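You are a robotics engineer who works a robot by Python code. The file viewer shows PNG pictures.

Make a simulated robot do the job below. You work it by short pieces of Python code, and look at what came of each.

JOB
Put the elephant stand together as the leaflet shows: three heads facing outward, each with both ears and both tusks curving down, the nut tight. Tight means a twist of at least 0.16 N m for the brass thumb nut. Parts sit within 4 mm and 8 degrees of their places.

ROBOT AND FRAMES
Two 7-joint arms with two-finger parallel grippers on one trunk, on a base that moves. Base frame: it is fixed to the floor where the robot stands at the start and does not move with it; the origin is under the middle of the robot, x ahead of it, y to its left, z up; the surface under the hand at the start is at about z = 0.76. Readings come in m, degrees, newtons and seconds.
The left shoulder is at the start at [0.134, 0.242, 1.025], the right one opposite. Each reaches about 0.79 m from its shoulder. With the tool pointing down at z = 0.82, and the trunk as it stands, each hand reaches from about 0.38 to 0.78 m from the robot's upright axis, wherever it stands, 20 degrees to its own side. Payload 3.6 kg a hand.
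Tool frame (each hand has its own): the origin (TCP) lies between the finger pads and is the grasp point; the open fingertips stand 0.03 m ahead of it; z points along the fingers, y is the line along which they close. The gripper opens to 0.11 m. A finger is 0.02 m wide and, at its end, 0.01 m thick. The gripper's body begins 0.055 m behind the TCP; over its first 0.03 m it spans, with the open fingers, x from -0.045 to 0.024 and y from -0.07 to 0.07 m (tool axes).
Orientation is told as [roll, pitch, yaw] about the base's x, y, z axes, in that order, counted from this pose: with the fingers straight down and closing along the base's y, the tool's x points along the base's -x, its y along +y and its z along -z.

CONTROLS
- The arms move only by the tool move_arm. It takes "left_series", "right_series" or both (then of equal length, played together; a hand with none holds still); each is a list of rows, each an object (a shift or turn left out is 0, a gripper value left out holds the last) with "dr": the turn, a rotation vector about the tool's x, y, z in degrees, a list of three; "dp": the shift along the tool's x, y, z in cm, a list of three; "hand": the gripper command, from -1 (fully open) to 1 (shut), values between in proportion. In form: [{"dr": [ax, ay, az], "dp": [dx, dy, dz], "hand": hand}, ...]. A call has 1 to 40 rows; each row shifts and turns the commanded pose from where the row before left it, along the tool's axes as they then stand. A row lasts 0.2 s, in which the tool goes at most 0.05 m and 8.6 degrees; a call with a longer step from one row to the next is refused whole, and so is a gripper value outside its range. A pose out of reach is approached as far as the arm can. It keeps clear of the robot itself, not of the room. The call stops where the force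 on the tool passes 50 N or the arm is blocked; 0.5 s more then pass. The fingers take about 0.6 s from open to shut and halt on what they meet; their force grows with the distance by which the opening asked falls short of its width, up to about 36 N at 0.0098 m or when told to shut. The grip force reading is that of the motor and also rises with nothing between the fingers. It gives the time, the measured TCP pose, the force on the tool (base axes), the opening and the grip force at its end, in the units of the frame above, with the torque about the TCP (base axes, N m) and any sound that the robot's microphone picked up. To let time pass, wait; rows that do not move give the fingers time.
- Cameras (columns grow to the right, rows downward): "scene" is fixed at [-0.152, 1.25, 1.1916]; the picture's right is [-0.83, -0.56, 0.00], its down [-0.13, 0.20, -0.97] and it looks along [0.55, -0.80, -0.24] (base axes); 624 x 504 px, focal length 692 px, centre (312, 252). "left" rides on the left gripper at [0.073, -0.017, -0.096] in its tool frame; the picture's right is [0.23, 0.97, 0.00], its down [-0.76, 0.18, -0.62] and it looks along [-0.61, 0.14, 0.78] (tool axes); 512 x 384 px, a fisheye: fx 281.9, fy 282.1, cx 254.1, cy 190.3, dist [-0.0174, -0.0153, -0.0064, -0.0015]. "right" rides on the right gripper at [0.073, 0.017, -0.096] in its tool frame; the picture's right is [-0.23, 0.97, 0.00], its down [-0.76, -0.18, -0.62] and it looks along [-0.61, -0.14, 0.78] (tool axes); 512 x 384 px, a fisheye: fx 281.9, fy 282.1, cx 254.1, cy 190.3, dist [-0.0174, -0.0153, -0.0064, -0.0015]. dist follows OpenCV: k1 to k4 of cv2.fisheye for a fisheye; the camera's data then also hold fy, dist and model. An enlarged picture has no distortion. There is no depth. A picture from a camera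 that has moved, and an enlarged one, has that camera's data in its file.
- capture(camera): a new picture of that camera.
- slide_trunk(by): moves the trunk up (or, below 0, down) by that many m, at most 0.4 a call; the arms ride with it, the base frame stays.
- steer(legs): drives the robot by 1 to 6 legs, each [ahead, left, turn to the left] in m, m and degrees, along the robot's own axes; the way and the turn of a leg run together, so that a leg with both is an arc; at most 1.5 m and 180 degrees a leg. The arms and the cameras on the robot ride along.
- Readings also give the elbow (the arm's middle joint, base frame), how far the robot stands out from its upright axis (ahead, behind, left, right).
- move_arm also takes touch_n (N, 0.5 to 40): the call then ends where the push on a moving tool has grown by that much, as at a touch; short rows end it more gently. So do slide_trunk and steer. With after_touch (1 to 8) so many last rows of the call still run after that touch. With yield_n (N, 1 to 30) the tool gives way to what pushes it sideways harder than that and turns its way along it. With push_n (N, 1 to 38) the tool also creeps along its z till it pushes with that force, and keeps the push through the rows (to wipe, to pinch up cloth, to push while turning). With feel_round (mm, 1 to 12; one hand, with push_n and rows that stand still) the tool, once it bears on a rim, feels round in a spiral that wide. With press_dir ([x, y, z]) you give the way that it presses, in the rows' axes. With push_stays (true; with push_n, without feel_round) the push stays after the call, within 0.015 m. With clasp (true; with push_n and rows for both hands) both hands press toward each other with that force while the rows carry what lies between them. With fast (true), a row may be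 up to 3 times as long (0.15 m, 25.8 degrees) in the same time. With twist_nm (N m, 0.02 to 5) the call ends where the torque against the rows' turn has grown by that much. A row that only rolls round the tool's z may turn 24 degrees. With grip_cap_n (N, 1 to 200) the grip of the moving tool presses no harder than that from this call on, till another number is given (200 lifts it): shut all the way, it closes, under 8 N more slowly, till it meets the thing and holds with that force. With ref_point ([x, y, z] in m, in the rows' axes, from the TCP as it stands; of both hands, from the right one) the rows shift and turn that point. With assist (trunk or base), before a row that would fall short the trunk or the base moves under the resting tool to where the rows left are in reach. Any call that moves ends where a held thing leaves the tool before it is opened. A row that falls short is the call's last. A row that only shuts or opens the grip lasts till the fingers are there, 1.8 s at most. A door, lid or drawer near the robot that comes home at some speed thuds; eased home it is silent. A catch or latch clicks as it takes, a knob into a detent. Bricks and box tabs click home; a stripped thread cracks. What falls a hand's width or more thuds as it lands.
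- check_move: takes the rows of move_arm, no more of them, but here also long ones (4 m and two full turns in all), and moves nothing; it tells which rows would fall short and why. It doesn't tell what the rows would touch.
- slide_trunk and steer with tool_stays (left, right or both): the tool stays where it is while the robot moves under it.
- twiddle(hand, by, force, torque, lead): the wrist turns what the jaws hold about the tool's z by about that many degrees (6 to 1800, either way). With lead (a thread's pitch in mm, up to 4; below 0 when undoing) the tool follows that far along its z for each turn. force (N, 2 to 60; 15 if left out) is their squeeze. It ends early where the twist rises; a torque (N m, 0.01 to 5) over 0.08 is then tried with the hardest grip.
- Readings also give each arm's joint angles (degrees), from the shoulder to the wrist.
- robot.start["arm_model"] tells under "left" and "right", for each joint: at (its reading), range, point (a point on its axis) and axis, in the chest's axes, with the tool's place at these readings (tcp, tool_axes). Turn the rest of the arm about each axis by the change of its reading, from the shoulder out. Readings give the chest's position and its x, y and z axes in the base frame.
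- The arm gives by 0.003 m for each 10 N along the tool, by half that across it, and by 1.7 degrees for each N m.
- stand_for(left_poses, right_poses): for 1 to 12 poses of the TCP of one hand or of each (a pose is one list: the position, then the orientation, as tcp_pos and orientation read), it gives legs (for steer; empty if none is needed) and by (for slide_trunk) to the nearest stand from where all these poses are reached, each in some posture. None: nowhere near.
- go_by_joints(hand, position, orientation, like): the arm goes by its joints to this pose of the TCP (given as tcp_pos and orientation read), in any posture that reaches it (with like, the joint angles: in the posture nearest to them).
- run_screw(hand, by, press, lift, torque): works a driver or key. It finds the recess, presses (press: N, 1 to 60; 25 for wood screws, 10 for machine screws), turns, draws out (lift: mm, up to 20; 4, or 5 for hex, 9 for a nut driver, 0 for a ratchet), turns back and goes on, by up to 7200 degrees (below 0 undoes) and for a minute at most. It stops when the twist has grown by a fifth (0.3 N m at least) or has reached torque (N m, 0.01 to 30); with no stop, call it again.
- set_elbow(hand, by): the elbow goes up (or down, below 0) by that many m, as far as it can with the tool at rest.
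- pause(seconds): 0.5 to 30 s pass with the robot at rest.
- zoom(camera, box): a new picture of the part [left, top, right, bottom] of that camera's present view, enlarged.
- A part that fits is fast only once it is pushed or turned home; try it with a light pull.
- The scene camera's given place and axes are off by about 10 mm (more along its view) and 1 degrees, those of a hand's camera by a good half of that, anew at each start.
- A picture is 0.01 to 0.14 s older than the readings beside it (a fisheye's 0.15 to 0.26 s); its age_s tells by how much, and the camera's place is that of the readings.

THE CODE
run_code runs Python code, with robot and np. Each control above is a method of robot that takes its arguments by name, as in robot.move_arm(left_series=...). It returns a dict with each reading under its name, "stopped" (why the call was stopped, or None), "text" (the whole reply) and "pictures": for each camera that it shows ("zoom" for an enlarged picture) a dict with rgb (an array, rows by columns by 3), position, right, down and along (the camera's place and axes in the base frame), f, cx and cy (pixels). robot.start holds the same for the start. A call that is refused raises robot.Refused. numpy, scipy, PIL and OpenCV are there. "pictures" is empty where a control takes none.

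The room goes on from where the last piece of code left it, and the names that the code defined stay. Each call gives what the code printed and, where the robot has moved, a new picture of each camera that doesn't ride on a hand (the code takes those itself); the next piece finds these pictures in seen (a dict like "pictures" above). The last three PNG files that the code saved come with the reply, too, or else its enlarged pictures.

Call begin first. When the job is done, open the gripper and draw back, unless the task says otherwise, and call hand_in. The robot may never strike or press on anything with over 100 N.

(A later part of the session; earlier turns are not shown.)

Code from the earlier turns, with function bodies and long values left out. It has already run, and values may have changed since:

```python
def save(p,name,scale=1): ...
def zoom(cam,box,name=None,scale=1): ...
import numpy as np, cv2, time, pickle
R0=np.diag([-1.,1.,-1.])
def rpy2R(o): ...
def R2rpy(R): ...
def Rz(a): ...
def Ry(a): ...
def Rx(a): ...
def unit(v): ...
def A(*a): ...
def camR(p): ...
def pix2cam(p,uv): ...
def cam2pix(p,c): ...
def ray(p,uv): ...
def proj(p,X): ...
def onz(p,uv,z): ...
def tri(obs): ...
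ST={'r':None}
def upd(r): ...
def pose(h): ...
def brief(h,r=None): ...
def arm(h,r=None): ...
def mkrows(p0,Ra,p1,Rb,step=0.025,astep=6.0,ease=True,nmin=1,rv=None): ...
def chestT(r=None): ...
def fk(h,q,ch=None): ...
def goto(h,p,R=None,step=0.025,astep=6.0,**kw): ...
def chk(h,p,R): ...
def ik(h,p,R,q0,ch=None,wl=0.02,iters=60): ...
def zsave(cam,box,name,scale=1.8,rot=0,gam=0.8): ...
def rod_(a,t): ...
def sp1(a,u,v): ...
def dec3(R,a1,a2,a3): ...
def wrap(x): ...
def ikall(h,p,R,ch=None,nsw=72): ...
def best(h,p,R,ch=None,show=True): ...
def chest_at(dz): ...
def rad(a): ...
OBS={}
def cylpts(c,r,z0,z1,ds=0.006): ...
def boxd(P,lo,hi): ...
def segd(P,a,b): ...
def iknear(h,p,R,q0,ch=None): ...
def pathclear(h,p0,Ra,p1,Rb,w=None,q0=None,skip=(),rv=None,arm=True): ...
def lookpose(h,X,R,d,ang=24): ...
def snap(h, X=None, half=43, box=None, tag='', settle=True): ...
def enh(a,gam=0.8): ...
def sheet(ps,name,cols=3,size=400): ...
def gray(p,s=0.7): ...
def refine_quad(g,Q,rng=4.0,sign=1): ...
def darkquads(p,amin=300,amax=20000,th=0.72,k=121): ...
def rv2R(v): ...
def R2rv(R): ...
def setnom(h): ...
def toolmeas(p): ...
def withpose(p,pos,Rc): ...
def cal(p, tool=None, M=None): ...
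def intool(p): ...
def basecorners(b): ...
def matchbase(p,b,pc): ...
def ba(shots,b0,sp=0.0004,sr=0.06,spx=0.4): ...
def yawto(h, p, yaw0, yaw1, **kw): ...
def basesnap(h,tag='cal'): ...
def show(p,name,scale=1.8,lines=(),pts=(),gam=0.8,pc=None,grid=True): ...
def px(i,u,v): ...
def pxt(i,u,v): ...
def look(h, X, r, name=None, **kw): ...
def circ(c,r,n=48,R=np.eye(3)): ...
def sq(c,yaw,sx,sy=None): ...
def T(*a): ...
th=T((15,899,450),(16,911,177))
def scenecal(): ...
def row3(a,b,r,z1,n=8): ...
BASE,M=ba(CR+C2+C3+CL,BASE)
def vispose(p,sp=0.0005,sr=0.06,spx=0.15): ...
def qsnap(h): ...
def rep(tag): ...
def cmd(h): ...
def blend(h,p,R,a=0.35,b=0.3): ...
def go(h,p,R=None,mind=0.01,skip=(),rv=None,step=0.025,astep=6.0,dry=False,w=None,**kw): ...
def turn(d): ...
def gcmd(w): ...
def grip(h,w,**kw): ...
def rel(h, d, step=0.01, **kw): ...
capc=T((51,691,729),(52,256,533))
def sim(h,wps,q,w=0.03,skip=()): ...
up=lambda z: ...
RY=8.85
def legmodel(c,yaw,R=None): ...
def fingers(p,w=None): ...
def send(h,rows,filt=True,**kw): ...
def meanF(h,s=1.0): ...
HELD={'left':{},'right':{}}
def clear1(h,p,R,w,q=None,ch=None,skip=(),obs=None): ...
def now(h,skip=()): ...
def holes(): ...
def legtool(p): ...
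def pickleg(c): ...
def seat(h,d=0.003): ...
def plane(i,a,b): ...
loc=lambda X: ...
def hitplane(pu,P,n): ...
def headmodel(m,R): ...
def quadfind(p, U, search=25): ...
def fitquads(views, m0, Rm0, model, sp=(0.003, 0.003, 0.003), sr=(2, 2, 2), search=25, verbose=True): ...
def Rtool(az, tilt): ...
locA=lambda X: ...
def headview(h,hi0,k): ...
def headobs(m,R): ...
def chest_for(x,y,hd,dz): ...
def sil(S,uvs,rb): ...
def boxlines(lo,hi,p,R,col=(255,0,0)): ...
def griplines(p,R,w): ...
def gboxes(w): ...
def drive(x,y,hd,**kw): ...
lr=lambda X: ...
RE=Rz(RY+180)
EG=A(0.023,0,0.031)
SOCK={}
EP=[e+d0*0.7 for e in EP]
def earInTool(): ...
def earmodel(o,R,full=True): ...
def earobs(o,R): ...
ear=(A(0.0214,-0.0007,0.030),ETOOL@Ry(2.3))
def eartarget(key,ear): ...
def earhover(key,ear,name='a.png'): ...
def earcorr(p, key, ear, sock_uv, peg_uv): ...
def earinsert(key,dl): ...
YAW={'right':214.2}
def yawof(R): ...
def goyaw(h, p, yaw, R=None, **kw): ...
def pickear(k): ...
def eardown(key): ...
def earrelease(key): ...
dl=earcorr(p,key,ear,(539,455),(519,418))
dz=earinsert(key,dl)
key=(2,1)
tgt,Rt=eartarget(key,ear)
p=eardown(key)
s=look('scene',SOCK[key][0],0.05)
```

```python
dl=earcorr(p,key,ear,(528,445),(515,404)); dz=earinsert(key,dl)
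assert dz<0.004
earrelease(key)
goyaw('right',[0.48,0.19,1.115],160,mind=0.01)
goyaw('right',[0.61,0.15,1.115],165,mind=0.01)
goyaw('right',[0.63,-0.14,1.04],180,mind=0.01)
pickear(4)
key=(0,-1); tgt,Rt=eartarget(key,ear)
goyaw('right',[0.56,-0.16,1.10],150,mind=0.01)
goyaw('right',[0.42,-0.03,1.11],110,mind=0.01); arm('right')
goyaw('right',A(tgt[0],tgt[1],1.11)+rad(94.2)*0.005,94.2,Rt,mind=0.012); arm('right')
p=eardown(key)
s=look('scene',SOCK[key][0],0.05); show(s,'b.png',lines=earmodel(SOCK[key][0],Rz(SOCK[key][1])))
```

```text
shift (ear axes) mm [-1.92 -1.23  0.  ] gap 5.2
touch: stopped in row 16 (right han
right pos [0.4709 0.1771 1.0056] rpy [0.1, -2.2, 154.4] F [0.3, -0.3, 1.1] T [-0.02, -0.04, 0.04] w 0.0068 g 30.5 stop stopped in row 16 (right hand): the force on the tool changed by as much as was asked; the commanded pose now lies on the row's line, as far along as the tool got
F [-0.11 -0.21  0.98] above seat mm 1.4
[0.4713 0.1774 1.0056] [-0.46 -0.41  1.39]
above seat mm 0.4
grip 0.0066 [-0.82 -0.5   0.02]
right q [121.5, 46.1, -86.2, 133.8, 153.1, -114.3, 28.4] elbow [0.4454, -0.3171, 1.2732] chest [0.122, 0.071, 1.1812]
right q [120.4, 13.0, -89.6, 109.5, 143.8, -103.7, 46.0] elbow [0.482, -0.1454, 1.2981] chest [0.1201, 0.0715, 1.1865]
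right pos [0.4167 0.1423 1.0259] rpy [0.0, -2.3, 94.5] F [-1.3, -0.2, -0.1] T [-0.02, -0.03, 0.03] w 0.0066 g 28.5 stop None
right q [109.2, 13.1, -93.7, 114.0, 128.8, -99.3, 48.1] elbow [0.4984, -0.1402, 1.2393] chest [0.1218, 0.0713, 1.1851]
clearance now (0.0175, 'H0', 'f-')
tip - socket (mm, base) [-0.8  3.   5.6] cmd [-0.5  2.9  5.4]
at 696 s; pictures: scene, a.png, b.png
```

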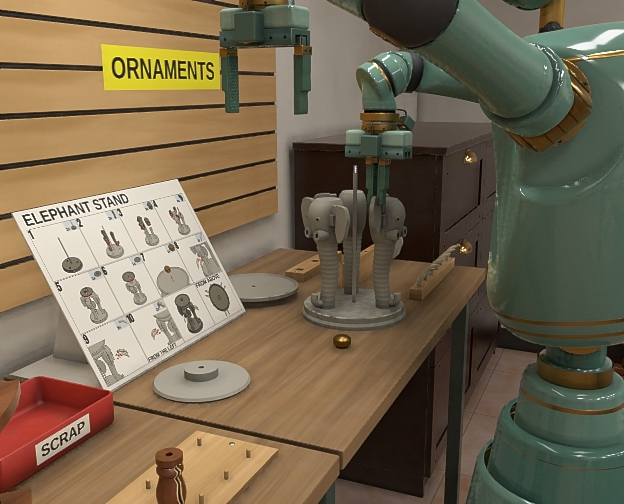

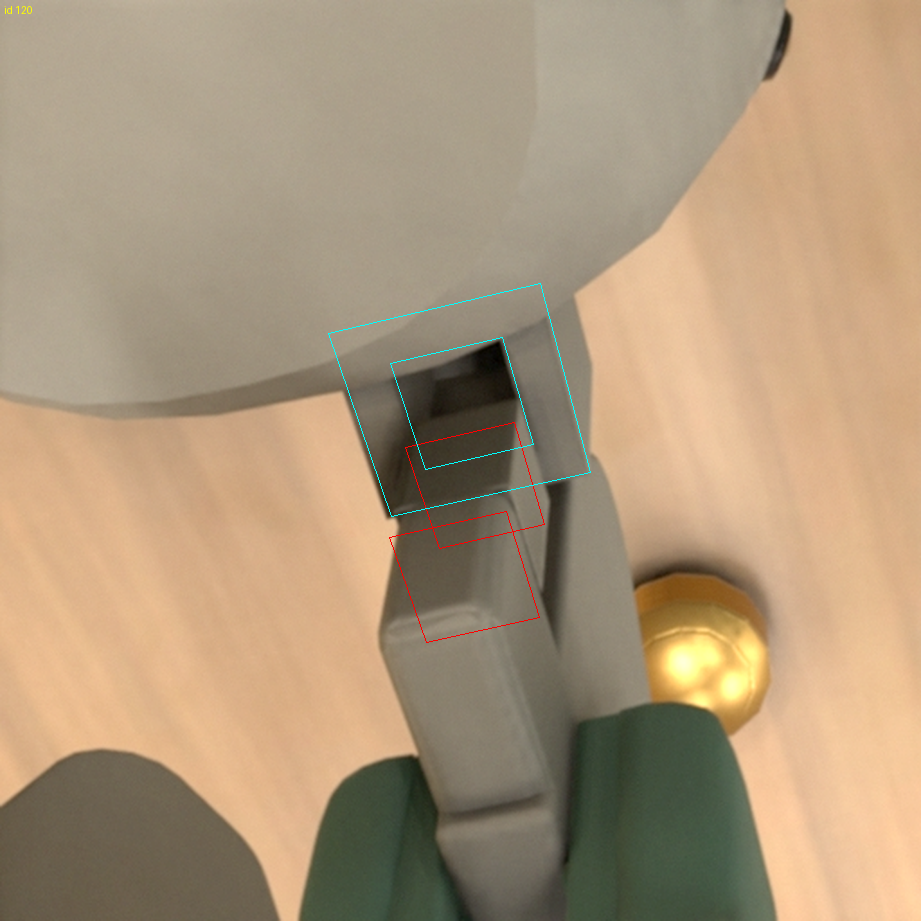

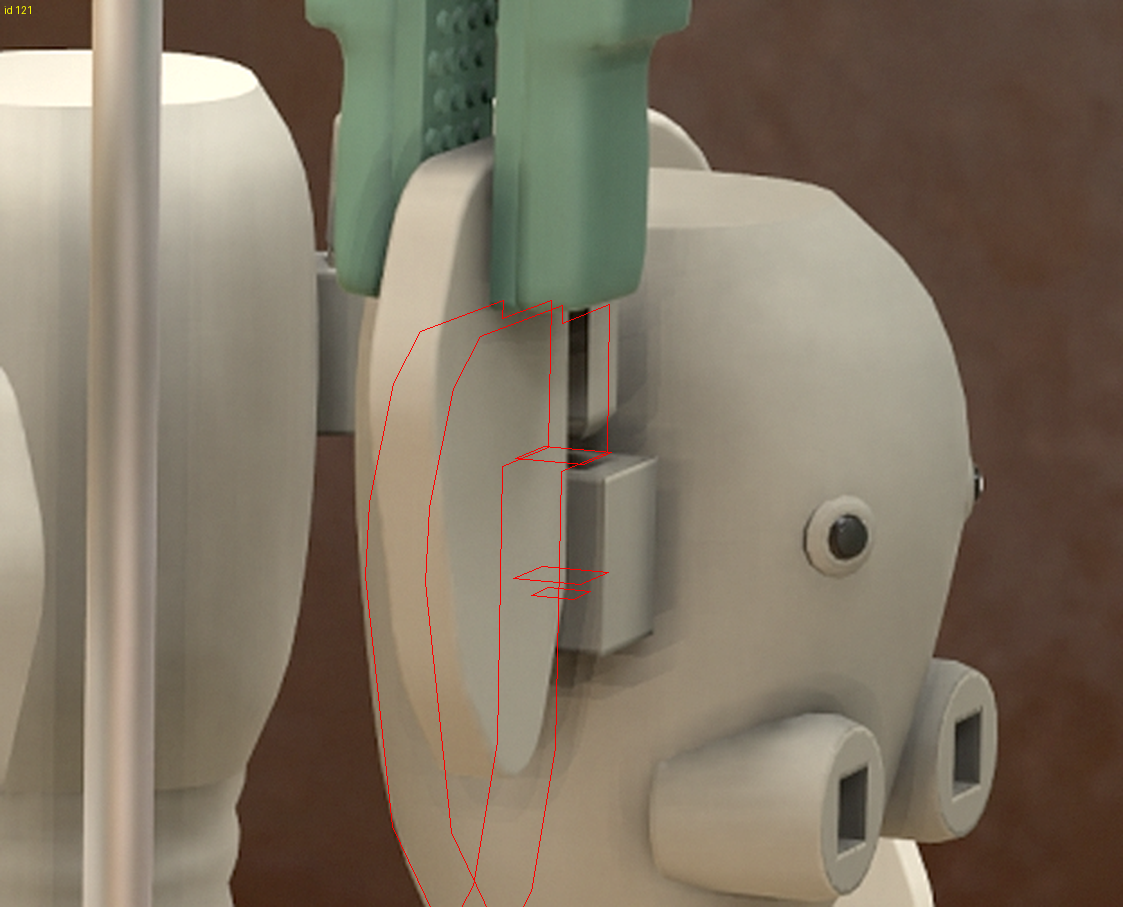

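```python
ear2=(ear[0]+A(0,0,0.001),ear[1])
dl=earcorr(p,key,ear2,(532,445),(516,398)); dz=earinsert(key,dl+up(0.0015))
assert dz<0.0045
f=meanF('right',0.5)
for i in range(3):
    if f[2]>1.0: break
    rel('right',up(-0.0011),step=0.001,filt=False); f=meanF('right',0.5); print(pose('right')[0],f)
s=look('scene',SOCK[key][0],0.04); show(s,'b.png',lines=earmodel(SOCK[key][0],Rz(SOCK[key][1])))
```

```text
shift (ear axes) mm [-1.7  -1.04  0.  ] gap 4.6
touch: stopped in row 17 (right han
right pos [0.4177 0.1413 1.0077] rpy [0.0, -2.3, 94.5] F [0.3, 0.2, -0.4] T [0.02, 0.0, 0.01] w 0.0066 g 28.4 stop stopped in row 17 (right hand): the force on the tool changed by as much as was asked; the commanded pose now lies on the row's line, as far along as the tool got
F [-0.05  0.43 -0.17] above seat mm 3.5
[0.4184 0.142  1.008 ] [-0.12  1.27  3.53]
at 703 s; pictures: scene, b.png
```

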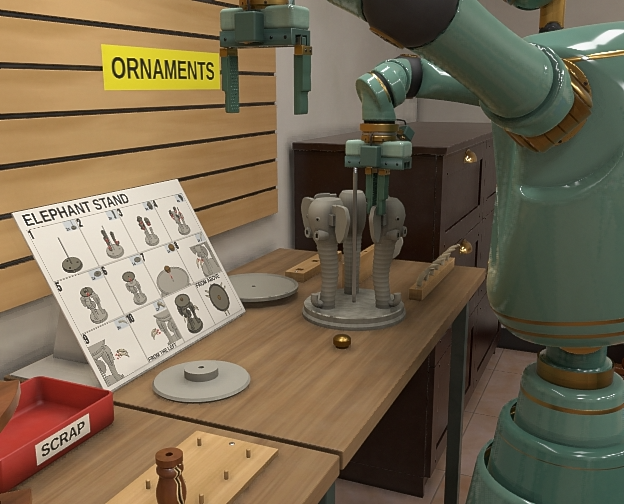

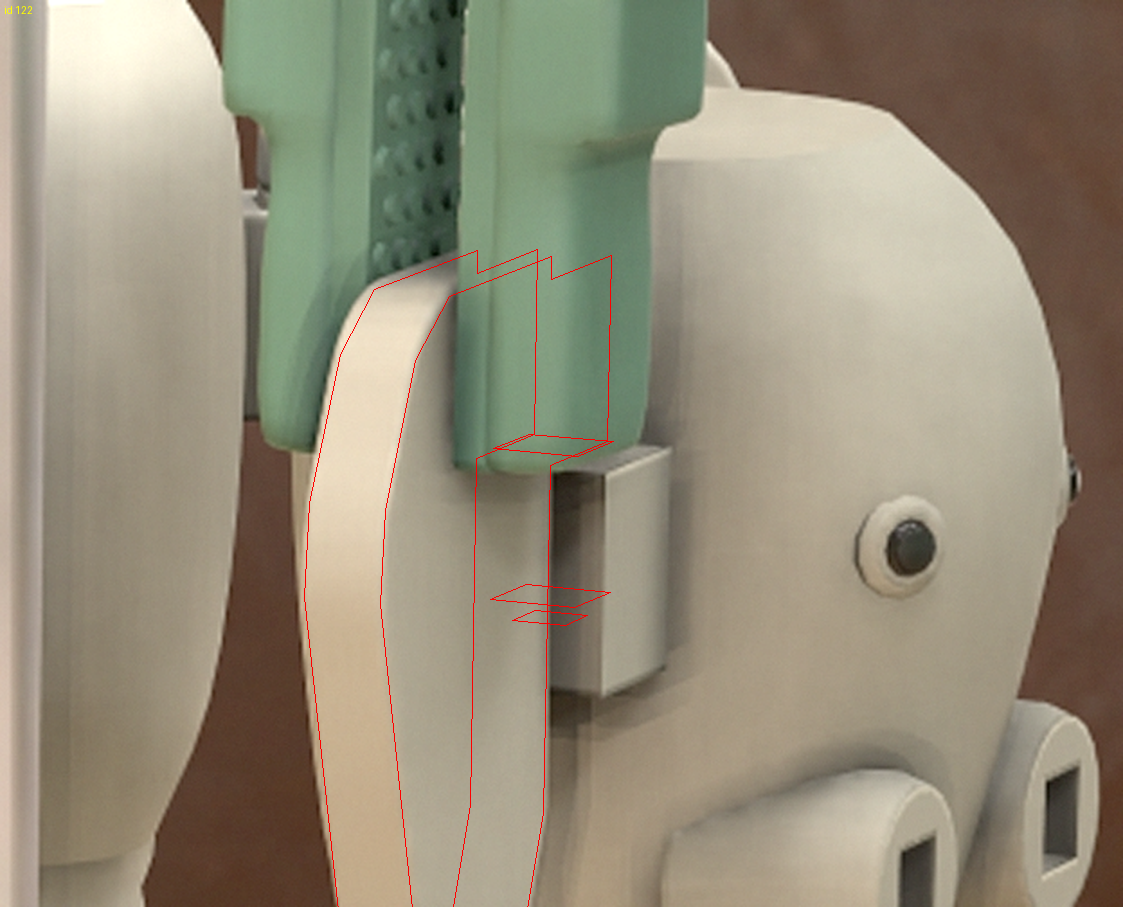

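```python
grip('right',0.02); HELD['right']={}; rel('right',up(0.04),step=0.008)
OBS['E%d%d'%key]=earobs(SOCK[key][0]+up(0.001),Rz(SOCK[key][1]))
goyaw('right',[0.415,0.14,1.09],100,mind=0.01)
goyaw('right',[0.42,-0.03,1.09],120,mind=0.01)
goyaw('right',[0.60,-0.22,1.02],180,mind=0.01)
pickear(5)
key=(0,1); tgt,Rt=eartarget(key,ear)
goyaw('right',[0.54,-0.18,1.09],220,mind=0.01); arm('right')
goyaw('right',A(tgt[0],tgt[1],1.105)+rad(274.2)*0.01,274.2,Rt,mind=0.012); arm('right')
p=eardown(key)
```

```text
grip 0.0068 [-1.4  -0.33 -0.11]
right q [92.0, 67.5, -62.5, 117.4, 152.8, -141.9, -102.4] elbow [0.3858, -0.4058, 1.1796] chest [0.1222, 0.0718, 1.1828]
right q [105.7, 32.5, -73.8, 126.6, 155.7, -132.0, -117.5] elbow [0.4854, -0.248, 1.2247] chest [0.1215, 0.0727, 1.1855]
right pos [0.4268 0.0266 1.0266] rpy [0.3, -2.3, -85.6] F [-0.2, -0.1, -1.0] T [-0.04, -0.03, -0.01] w 0.0069 g 30.0 stop None
right q [92.1, 31.6, -76.5, 129.8, 139.8, -130.3, -117.5] elbow [0.4908, -0.2414, 1.1588] chest [0.1216, 0.0726, 1.1855]
clearance now (0.018, 'H0', 'f+')
tip - socket (mm, base) [-0.5 -3.3  6.3] cmd [ 0.1 -3.   5.7]
at 735 s; pictures: scene, a.png
```

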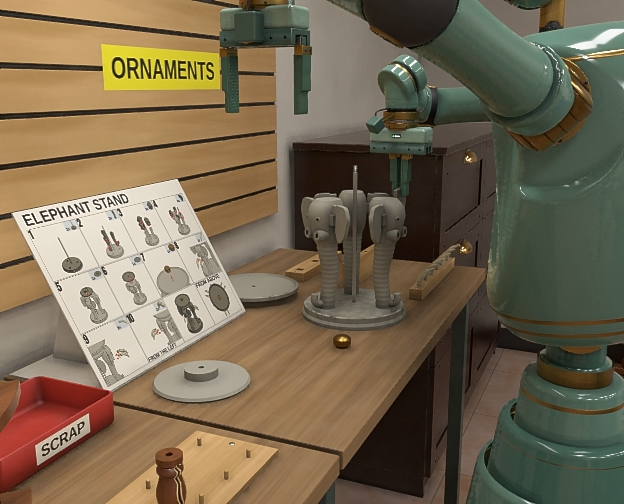

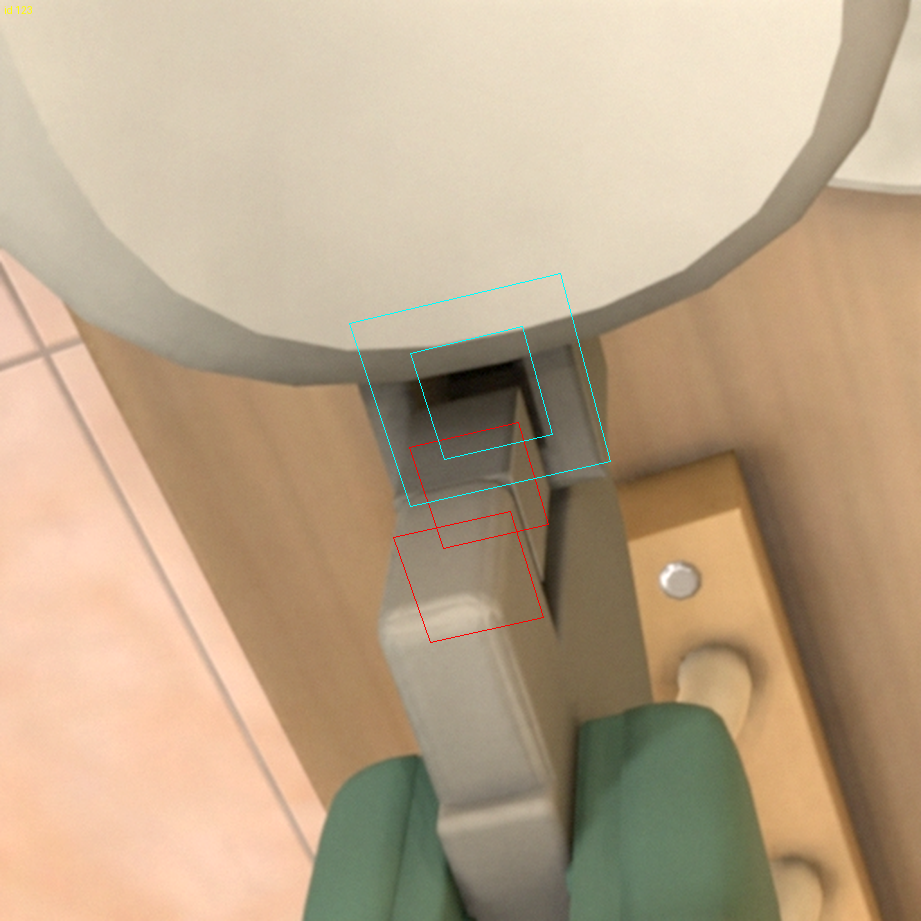

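```python
ear2=(ear[0]+A(0,0,0.0005),ear[1])
dl=earcorr(p,key,ear2,(547,447),(518,387)); dz=earinsert(key,dl+up(0.001))
assert dz<0.0045
f=meanF('right',0.5)
for i in range(3):
    if f[2]>1.0: break
    rel('right',up(-0.0011),step=0.001,filt=False); f=meanF('right',0.5); print(pose('right')[0],f)
assert pose('right')[0][2]<1.0085
grip('right',0.02); HELD['right']={}; rel('right',up(0.04),step=0.008)
OBS['E%d%d'%key]=earobs(SOCK[key][0]+up(0.001),Rz(SOCK[key][1]))
goyaw('right',[0.44,0.01,1.10],250,mind=0.01)
grip('right',0.11)
goyaw('right',[0.53,0.07,1.15],180,mind=0.01); arm('right')
p=look('right',A(*BASE[:2],0.97),0.13); show(p,'a.png',lines=[earmodel(S+up(0.001),Rz(d)@Ry(2))[2] for S,d in SOCK.values()])
s=look('scene',A(*BASE[:2],0.94),0.13); show(s,'b.png',lines=[earmodel(S+up(0.001),Rz(d)@Ry(2))[2] for S,d in SOCK.values()])
```

```text
shift (ear axes) mm [-0.05 -0.5   0.  ] gap 5.8
touch: stopped in row 16 (right han
right pos [0.4272 0.0283 1.0083] rpy [-0.2, -2.5, -85.6] F [-0.4, -0.2, 0.0] T [-0.01, 0.0, 0.0] w 0.0069 g 30.4 stop stopped in row 16 (right hand): the force on the tool changed by as much as was asked; the commanded pose now lies on the row's line, as far along as the tool got
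F [-0.22 -0.23 -0.54] above seat mm 4.1
[0.4274 0.0284 1.0079] [-0.68 -1.02  4.  ]
right q [123.3, 25.2, -93.3, 97.1, 152.0, -115.8, -57.6] elbow [0.4739, -0.2142, 1.3046] chest [0.1211, 0.0714, 1.1866]
at 752 s; pictures: scene, a.png, b.png
```

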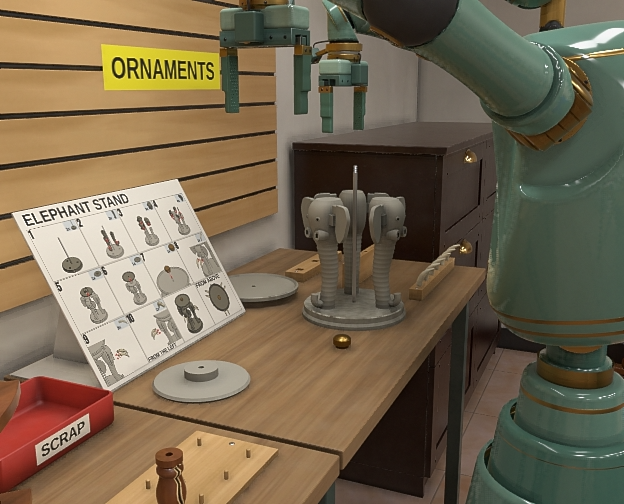

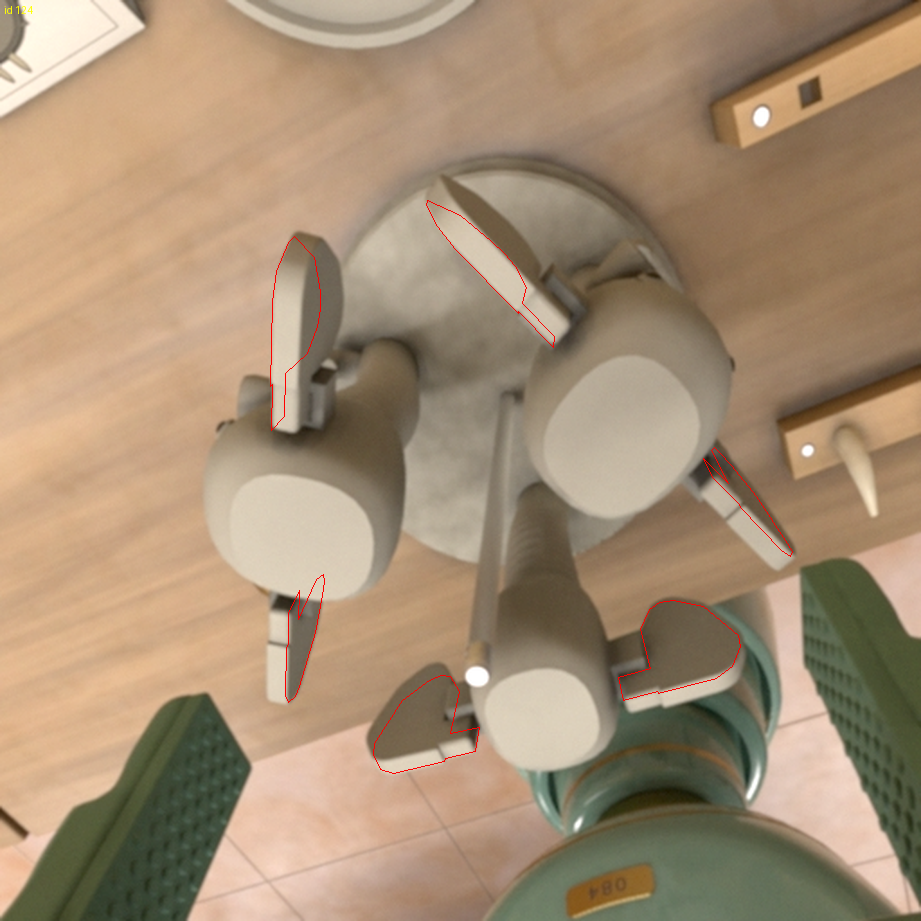

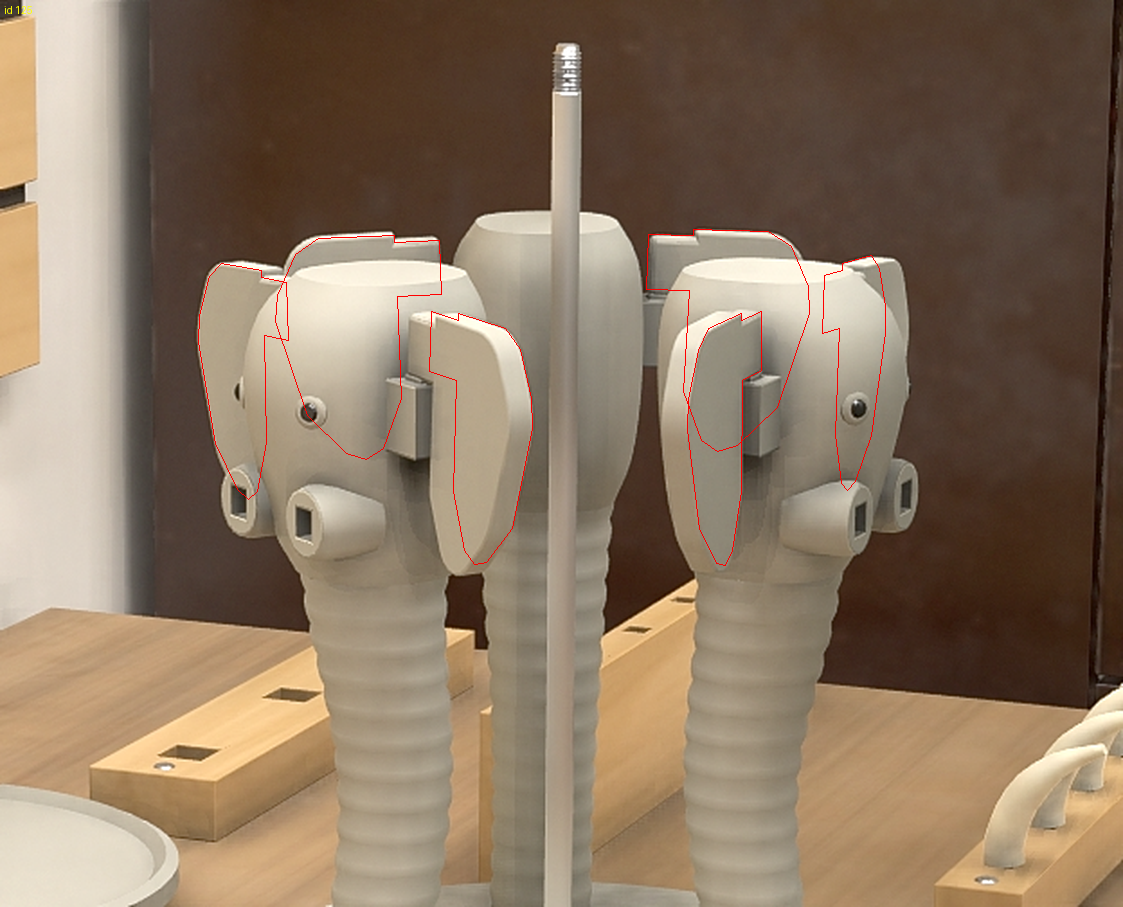

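```python
goyaw('right',[0.66,-0.02,1.08],110,mind=0.015)
goyaw('right',[0.72,0.02,0.95],100,mind=0.015); arm('right')
p=look('right',A(th[0],th[1],0.78),0.115); show(p,'a.png')
s=look('scene',A(th[0],th[1],0.775),0.10); show(s,'b.png')
go('left',[0.48,0.50,1.0],[0,0,45],mind=0.02)
grip('left',0.075)
go('left',capc+up(0.07),[0,0,30],mind=0.012); arm('left'); now('left')
p=look('left',capc,0.06); show(p,'c.png',lines=[circ(capc,0.026),circ(capc,0.0042)]+fingers(p))
```

```text
right q [102.0, 17.0, -109.5, 53.5, 131.5, -92.4, -26.2] elbow [0.5029, -0.1655, 1.196] chest [0.1203, 0.0711, 1.1878]
left q [95.3, 49.9, -110.0, 81.6, -111.6, 79.8, -152.3] elbow [0.2669, 0.5721, 1.1613] chest [0.1221, 0.0724, 1.1845]
clearance now (0.0352, 'cap', 'f-')
at 764 s; pictures: scene, a.png, b.png, c.png
```

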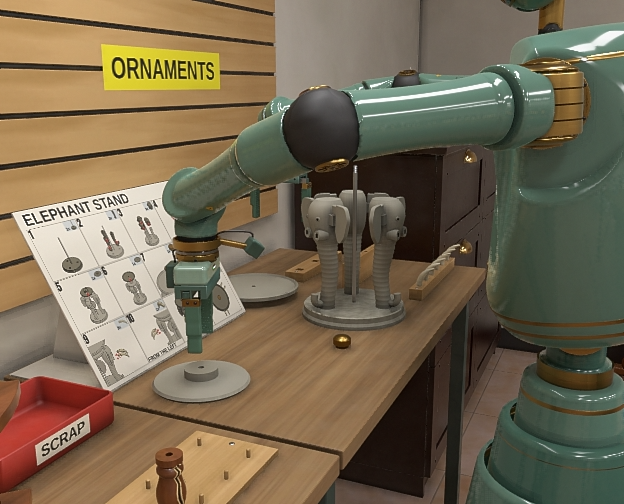

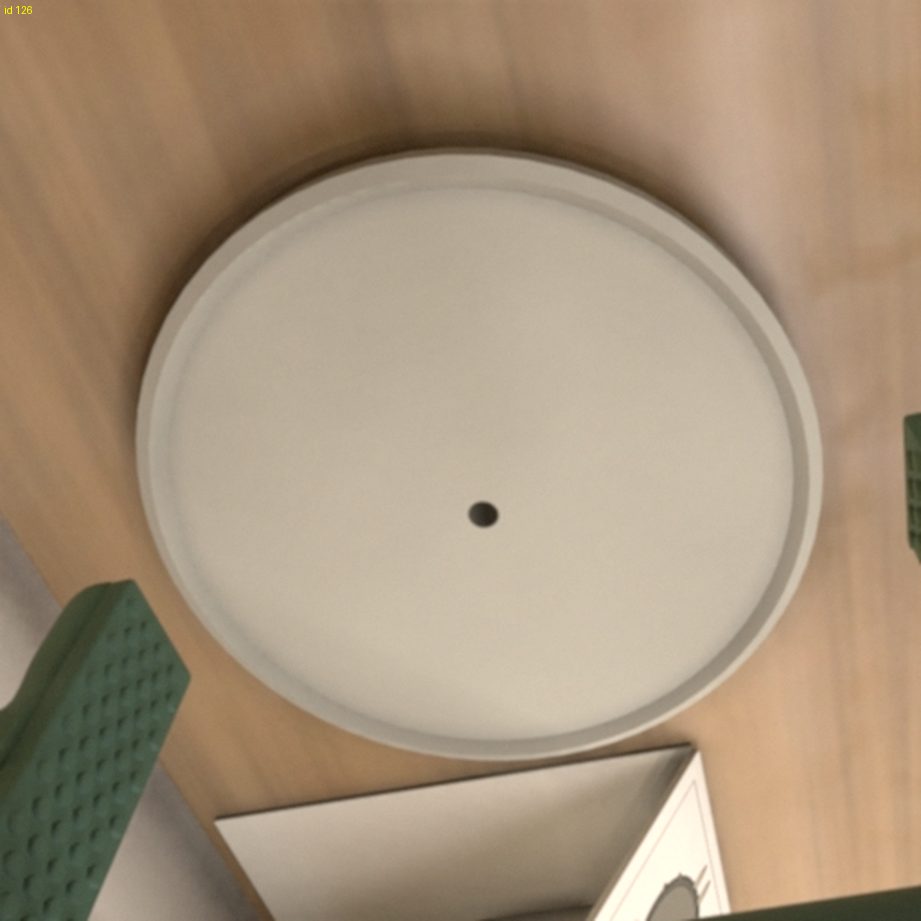

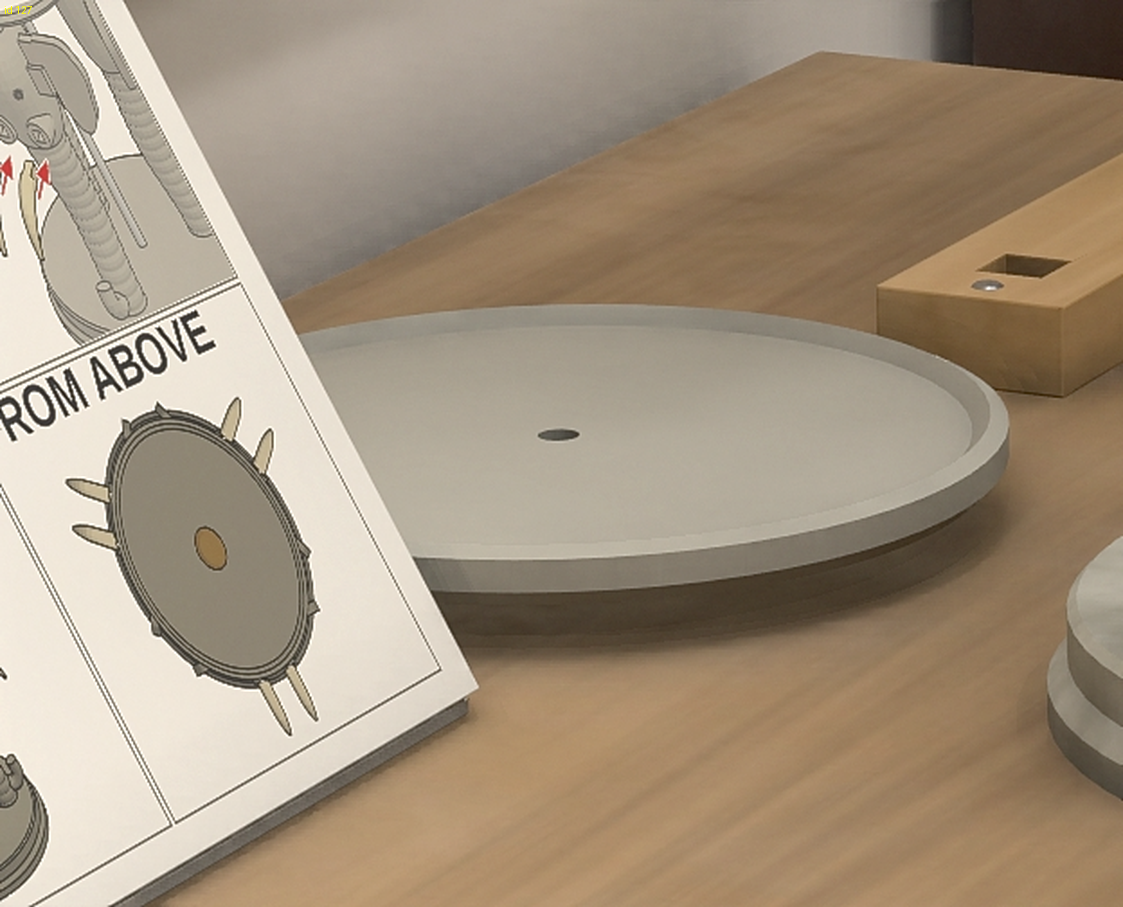

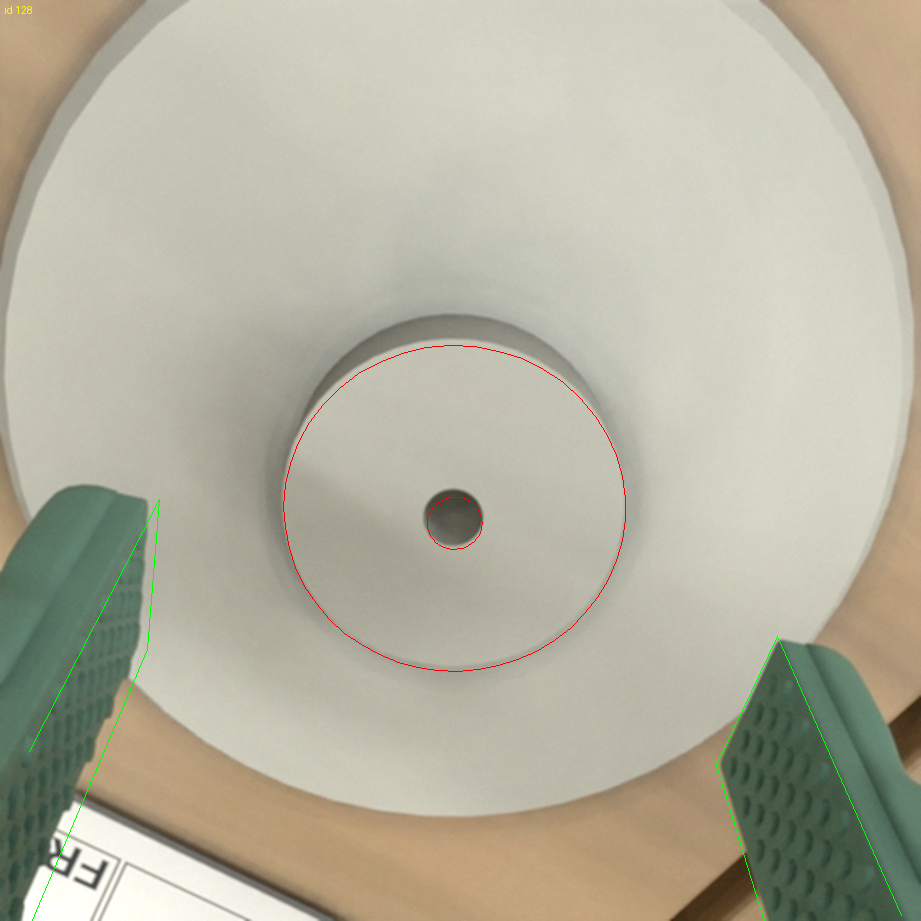

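```python
c2=onz(*px(128,453,517),capc[2]); print(c2-capc); capc2=(c2*2+capc)/3
Rt=rpy2R((0,0,30)); tgt=capc2-Rt@A(0,-0.0005,0)
go('left',A(tgt[0],tgt[1],0.81),Rt,skip=('cap','table'),step=0.01)
r=rel('left',up(-0.018),step=0.002,touch_n=3); brief('left')
rel('left',up(0.0015),filt=False)
grip('left',0.0,grip_cap_n=30); brief('left'); print(meanF('left'))
g1=look('left',capc2,0.045); show(g1,'a.png',lines=[circ(capc2,0.026),circ(capc2,0.0045)]); zc=capc[2]
rel('left',up(0.02),step=0.004); print(meanF('left'),ST['r']['left_wrist_torque'])
g2=look('left',capc2+up(0.02),0.045); show(g2,'b.png'); print(g1['tp'],toolmeas(g1)[0])
s=look('scene',capc2+up(0.01),0.085); show(s,'c.png')
```

```text
[-0.0006 -0.0009  0.    ]
touch: stopped in row 10 (left hand
left pos [0.526  0.5085 0.7991] rpy [0.1, 0.0, 30.3] F [0.1, -0.4, 0.6] T [0.01, 0.01, -0.02] w 0.0752 g 0.0 stop stopped in row 10 (left hand): the force on the tool changed by as much as was asked; the commanded pose now lies on the row's line, as far along as the tool got
left pos [0.5237 0.5089 0.8002] rpy [0.1, 0.0, 30.0] F [-0.3, 0.4, 0.6] T [-0.04, 0.0, -0.02] w 0.0479 g 28.0 stop None
[-0.05 -0.31 -0.06]
[ 0.11  0.15 -1.94] [0.01, -0.02, -0.02]
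[0.5239 0.5086 0.8002] [0.524  0.5085 0.8004]
at 777 s; pictures: scene, a.png, b.png, c.png
```

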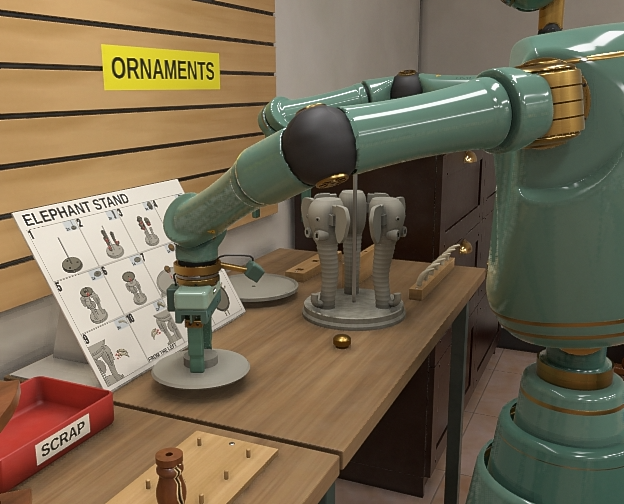

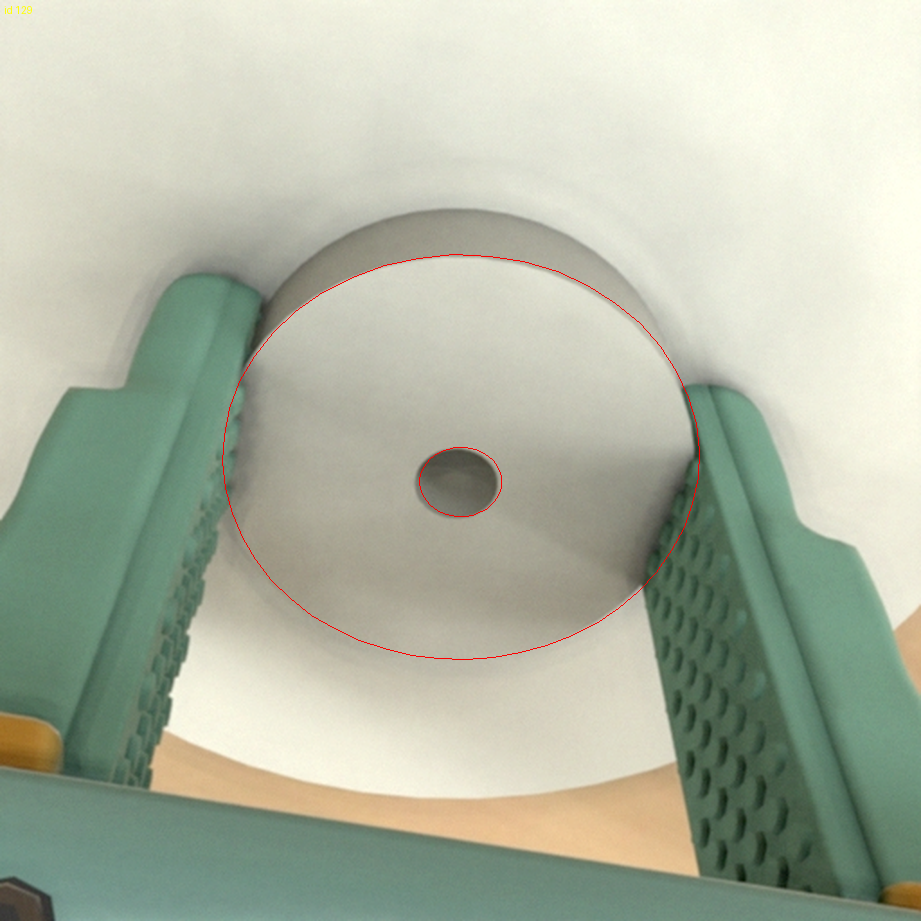

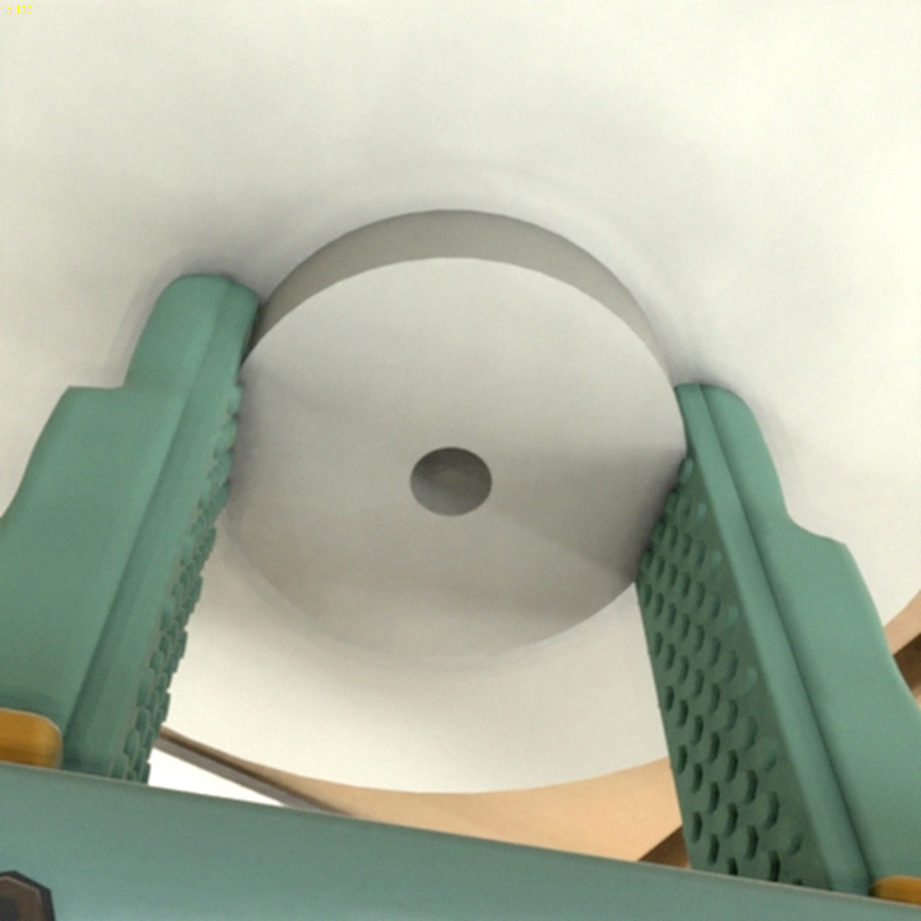

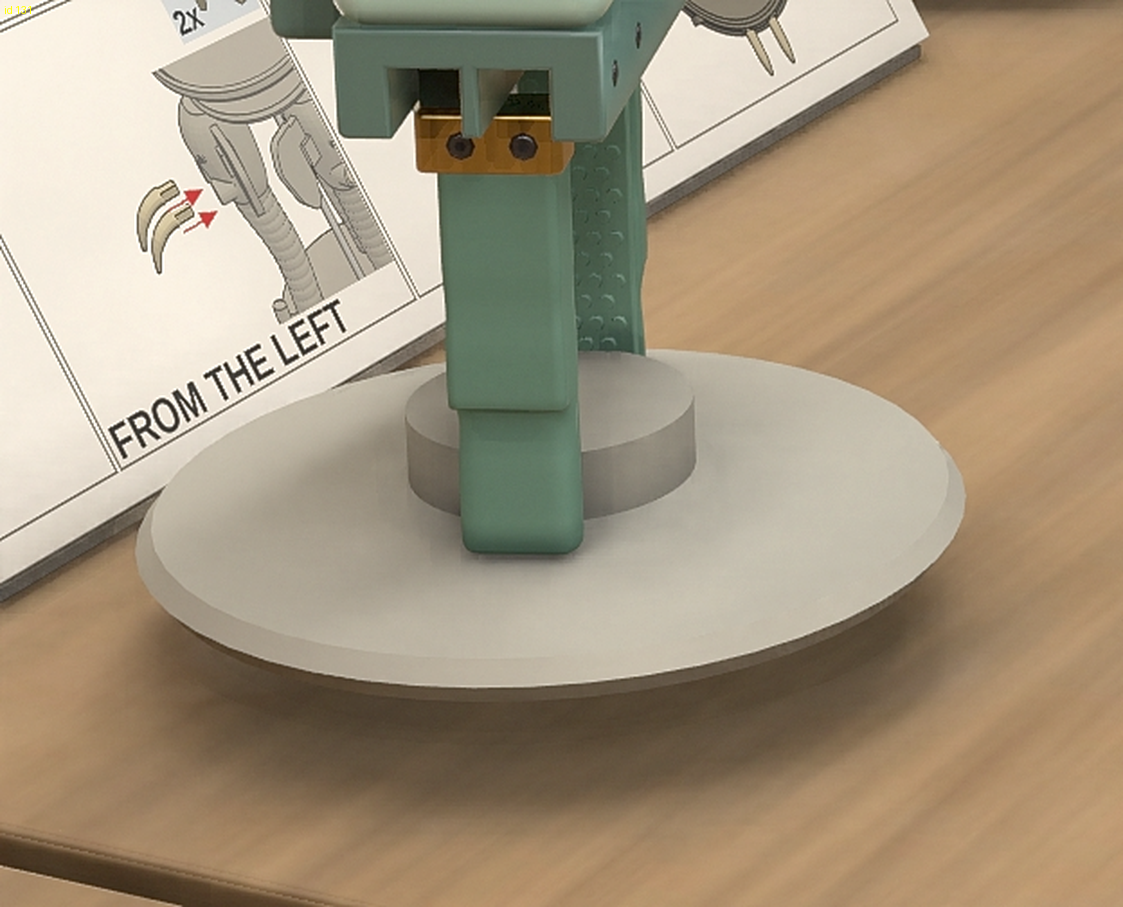

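```python
ch0=onz(*pxt(129,457,482),0.0141); ch1=onz(*pxt(130,451.5,481),0.0141); print(ch0,ch1)
del OBS['cap']; HELD['left']={'held':((-0.074,-0.074,0.025),(0.074,0.074,0.041))}
ROD=A(BASE[0],BASE[1],1.058)
go('left',[0.50,0.48,0.95],[0,0,30],mind=0.008,step=0.015)
go('left',[0.47,0.33,1.13],[0,0,20],mind=0.02,step=0.02); arm('left')
Rt=rpy2R((0,0,20)); tgt=ROD-Rt@A(ch1[0],ch1[1],0.0403)
go('left',tgt+up(0.03),Rt,mind=0.015,step=0.02)
go('left',tgt+up(0.012),Rt,mind=0.005,step=0.006); brief('left'); arm('left')
p=look('left',pose('left')[0]-up(0.014),0.045); show(p,'a.png',lines=[circ(ch1,0.0045)],pc=intool(p)); tp,tR=toolmeas(p)
print('hole - rod',tp+tR@A(ch1[0],ch1[1],0.0403)-ROD)
s=look('scene',ROD+up(0.02),0.085); show(s,'b.png',lines=[circ(tp+tR@ch1,0.026),circ(tp+tR@(ch1+A(0,0,0.018)),0.073),(circ(ROD,0.003),(0,255,255)),(np.array([ROD-up(0.05),ROD+up(0.06)]),(0,255,255))])
```

```text
[-0.0004 -0.0004  0.0141] [-0.0005 -0.0004  0.0141]
left q [126.9, 42.0, -99.8, 107.2, -104.8, 113.6, -145.0] elbow [0.2737, 0.5425, 1.2961] chest [0.1223, 0.0724, 1.1845]
left pos [0.4913 0.0903 1.1121] rpy [-0.2, -0.1, 20.1] F [-0.5, 0.3, -2.0] T [0.01, -0.03, -0.01] w 0.0479 g 28.0 stop None
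left q [120.6, 3.0, -93.0, 88.3, -102.7, 108.0, -121.6] elbow [0.3774, 0.3561, 1.2963] chest [0.1223, 0.0723, 1.1845]
hole - rod [0.     0.0006 0.0134]
at 789 s; pictures: scene, a.png, b.png
```

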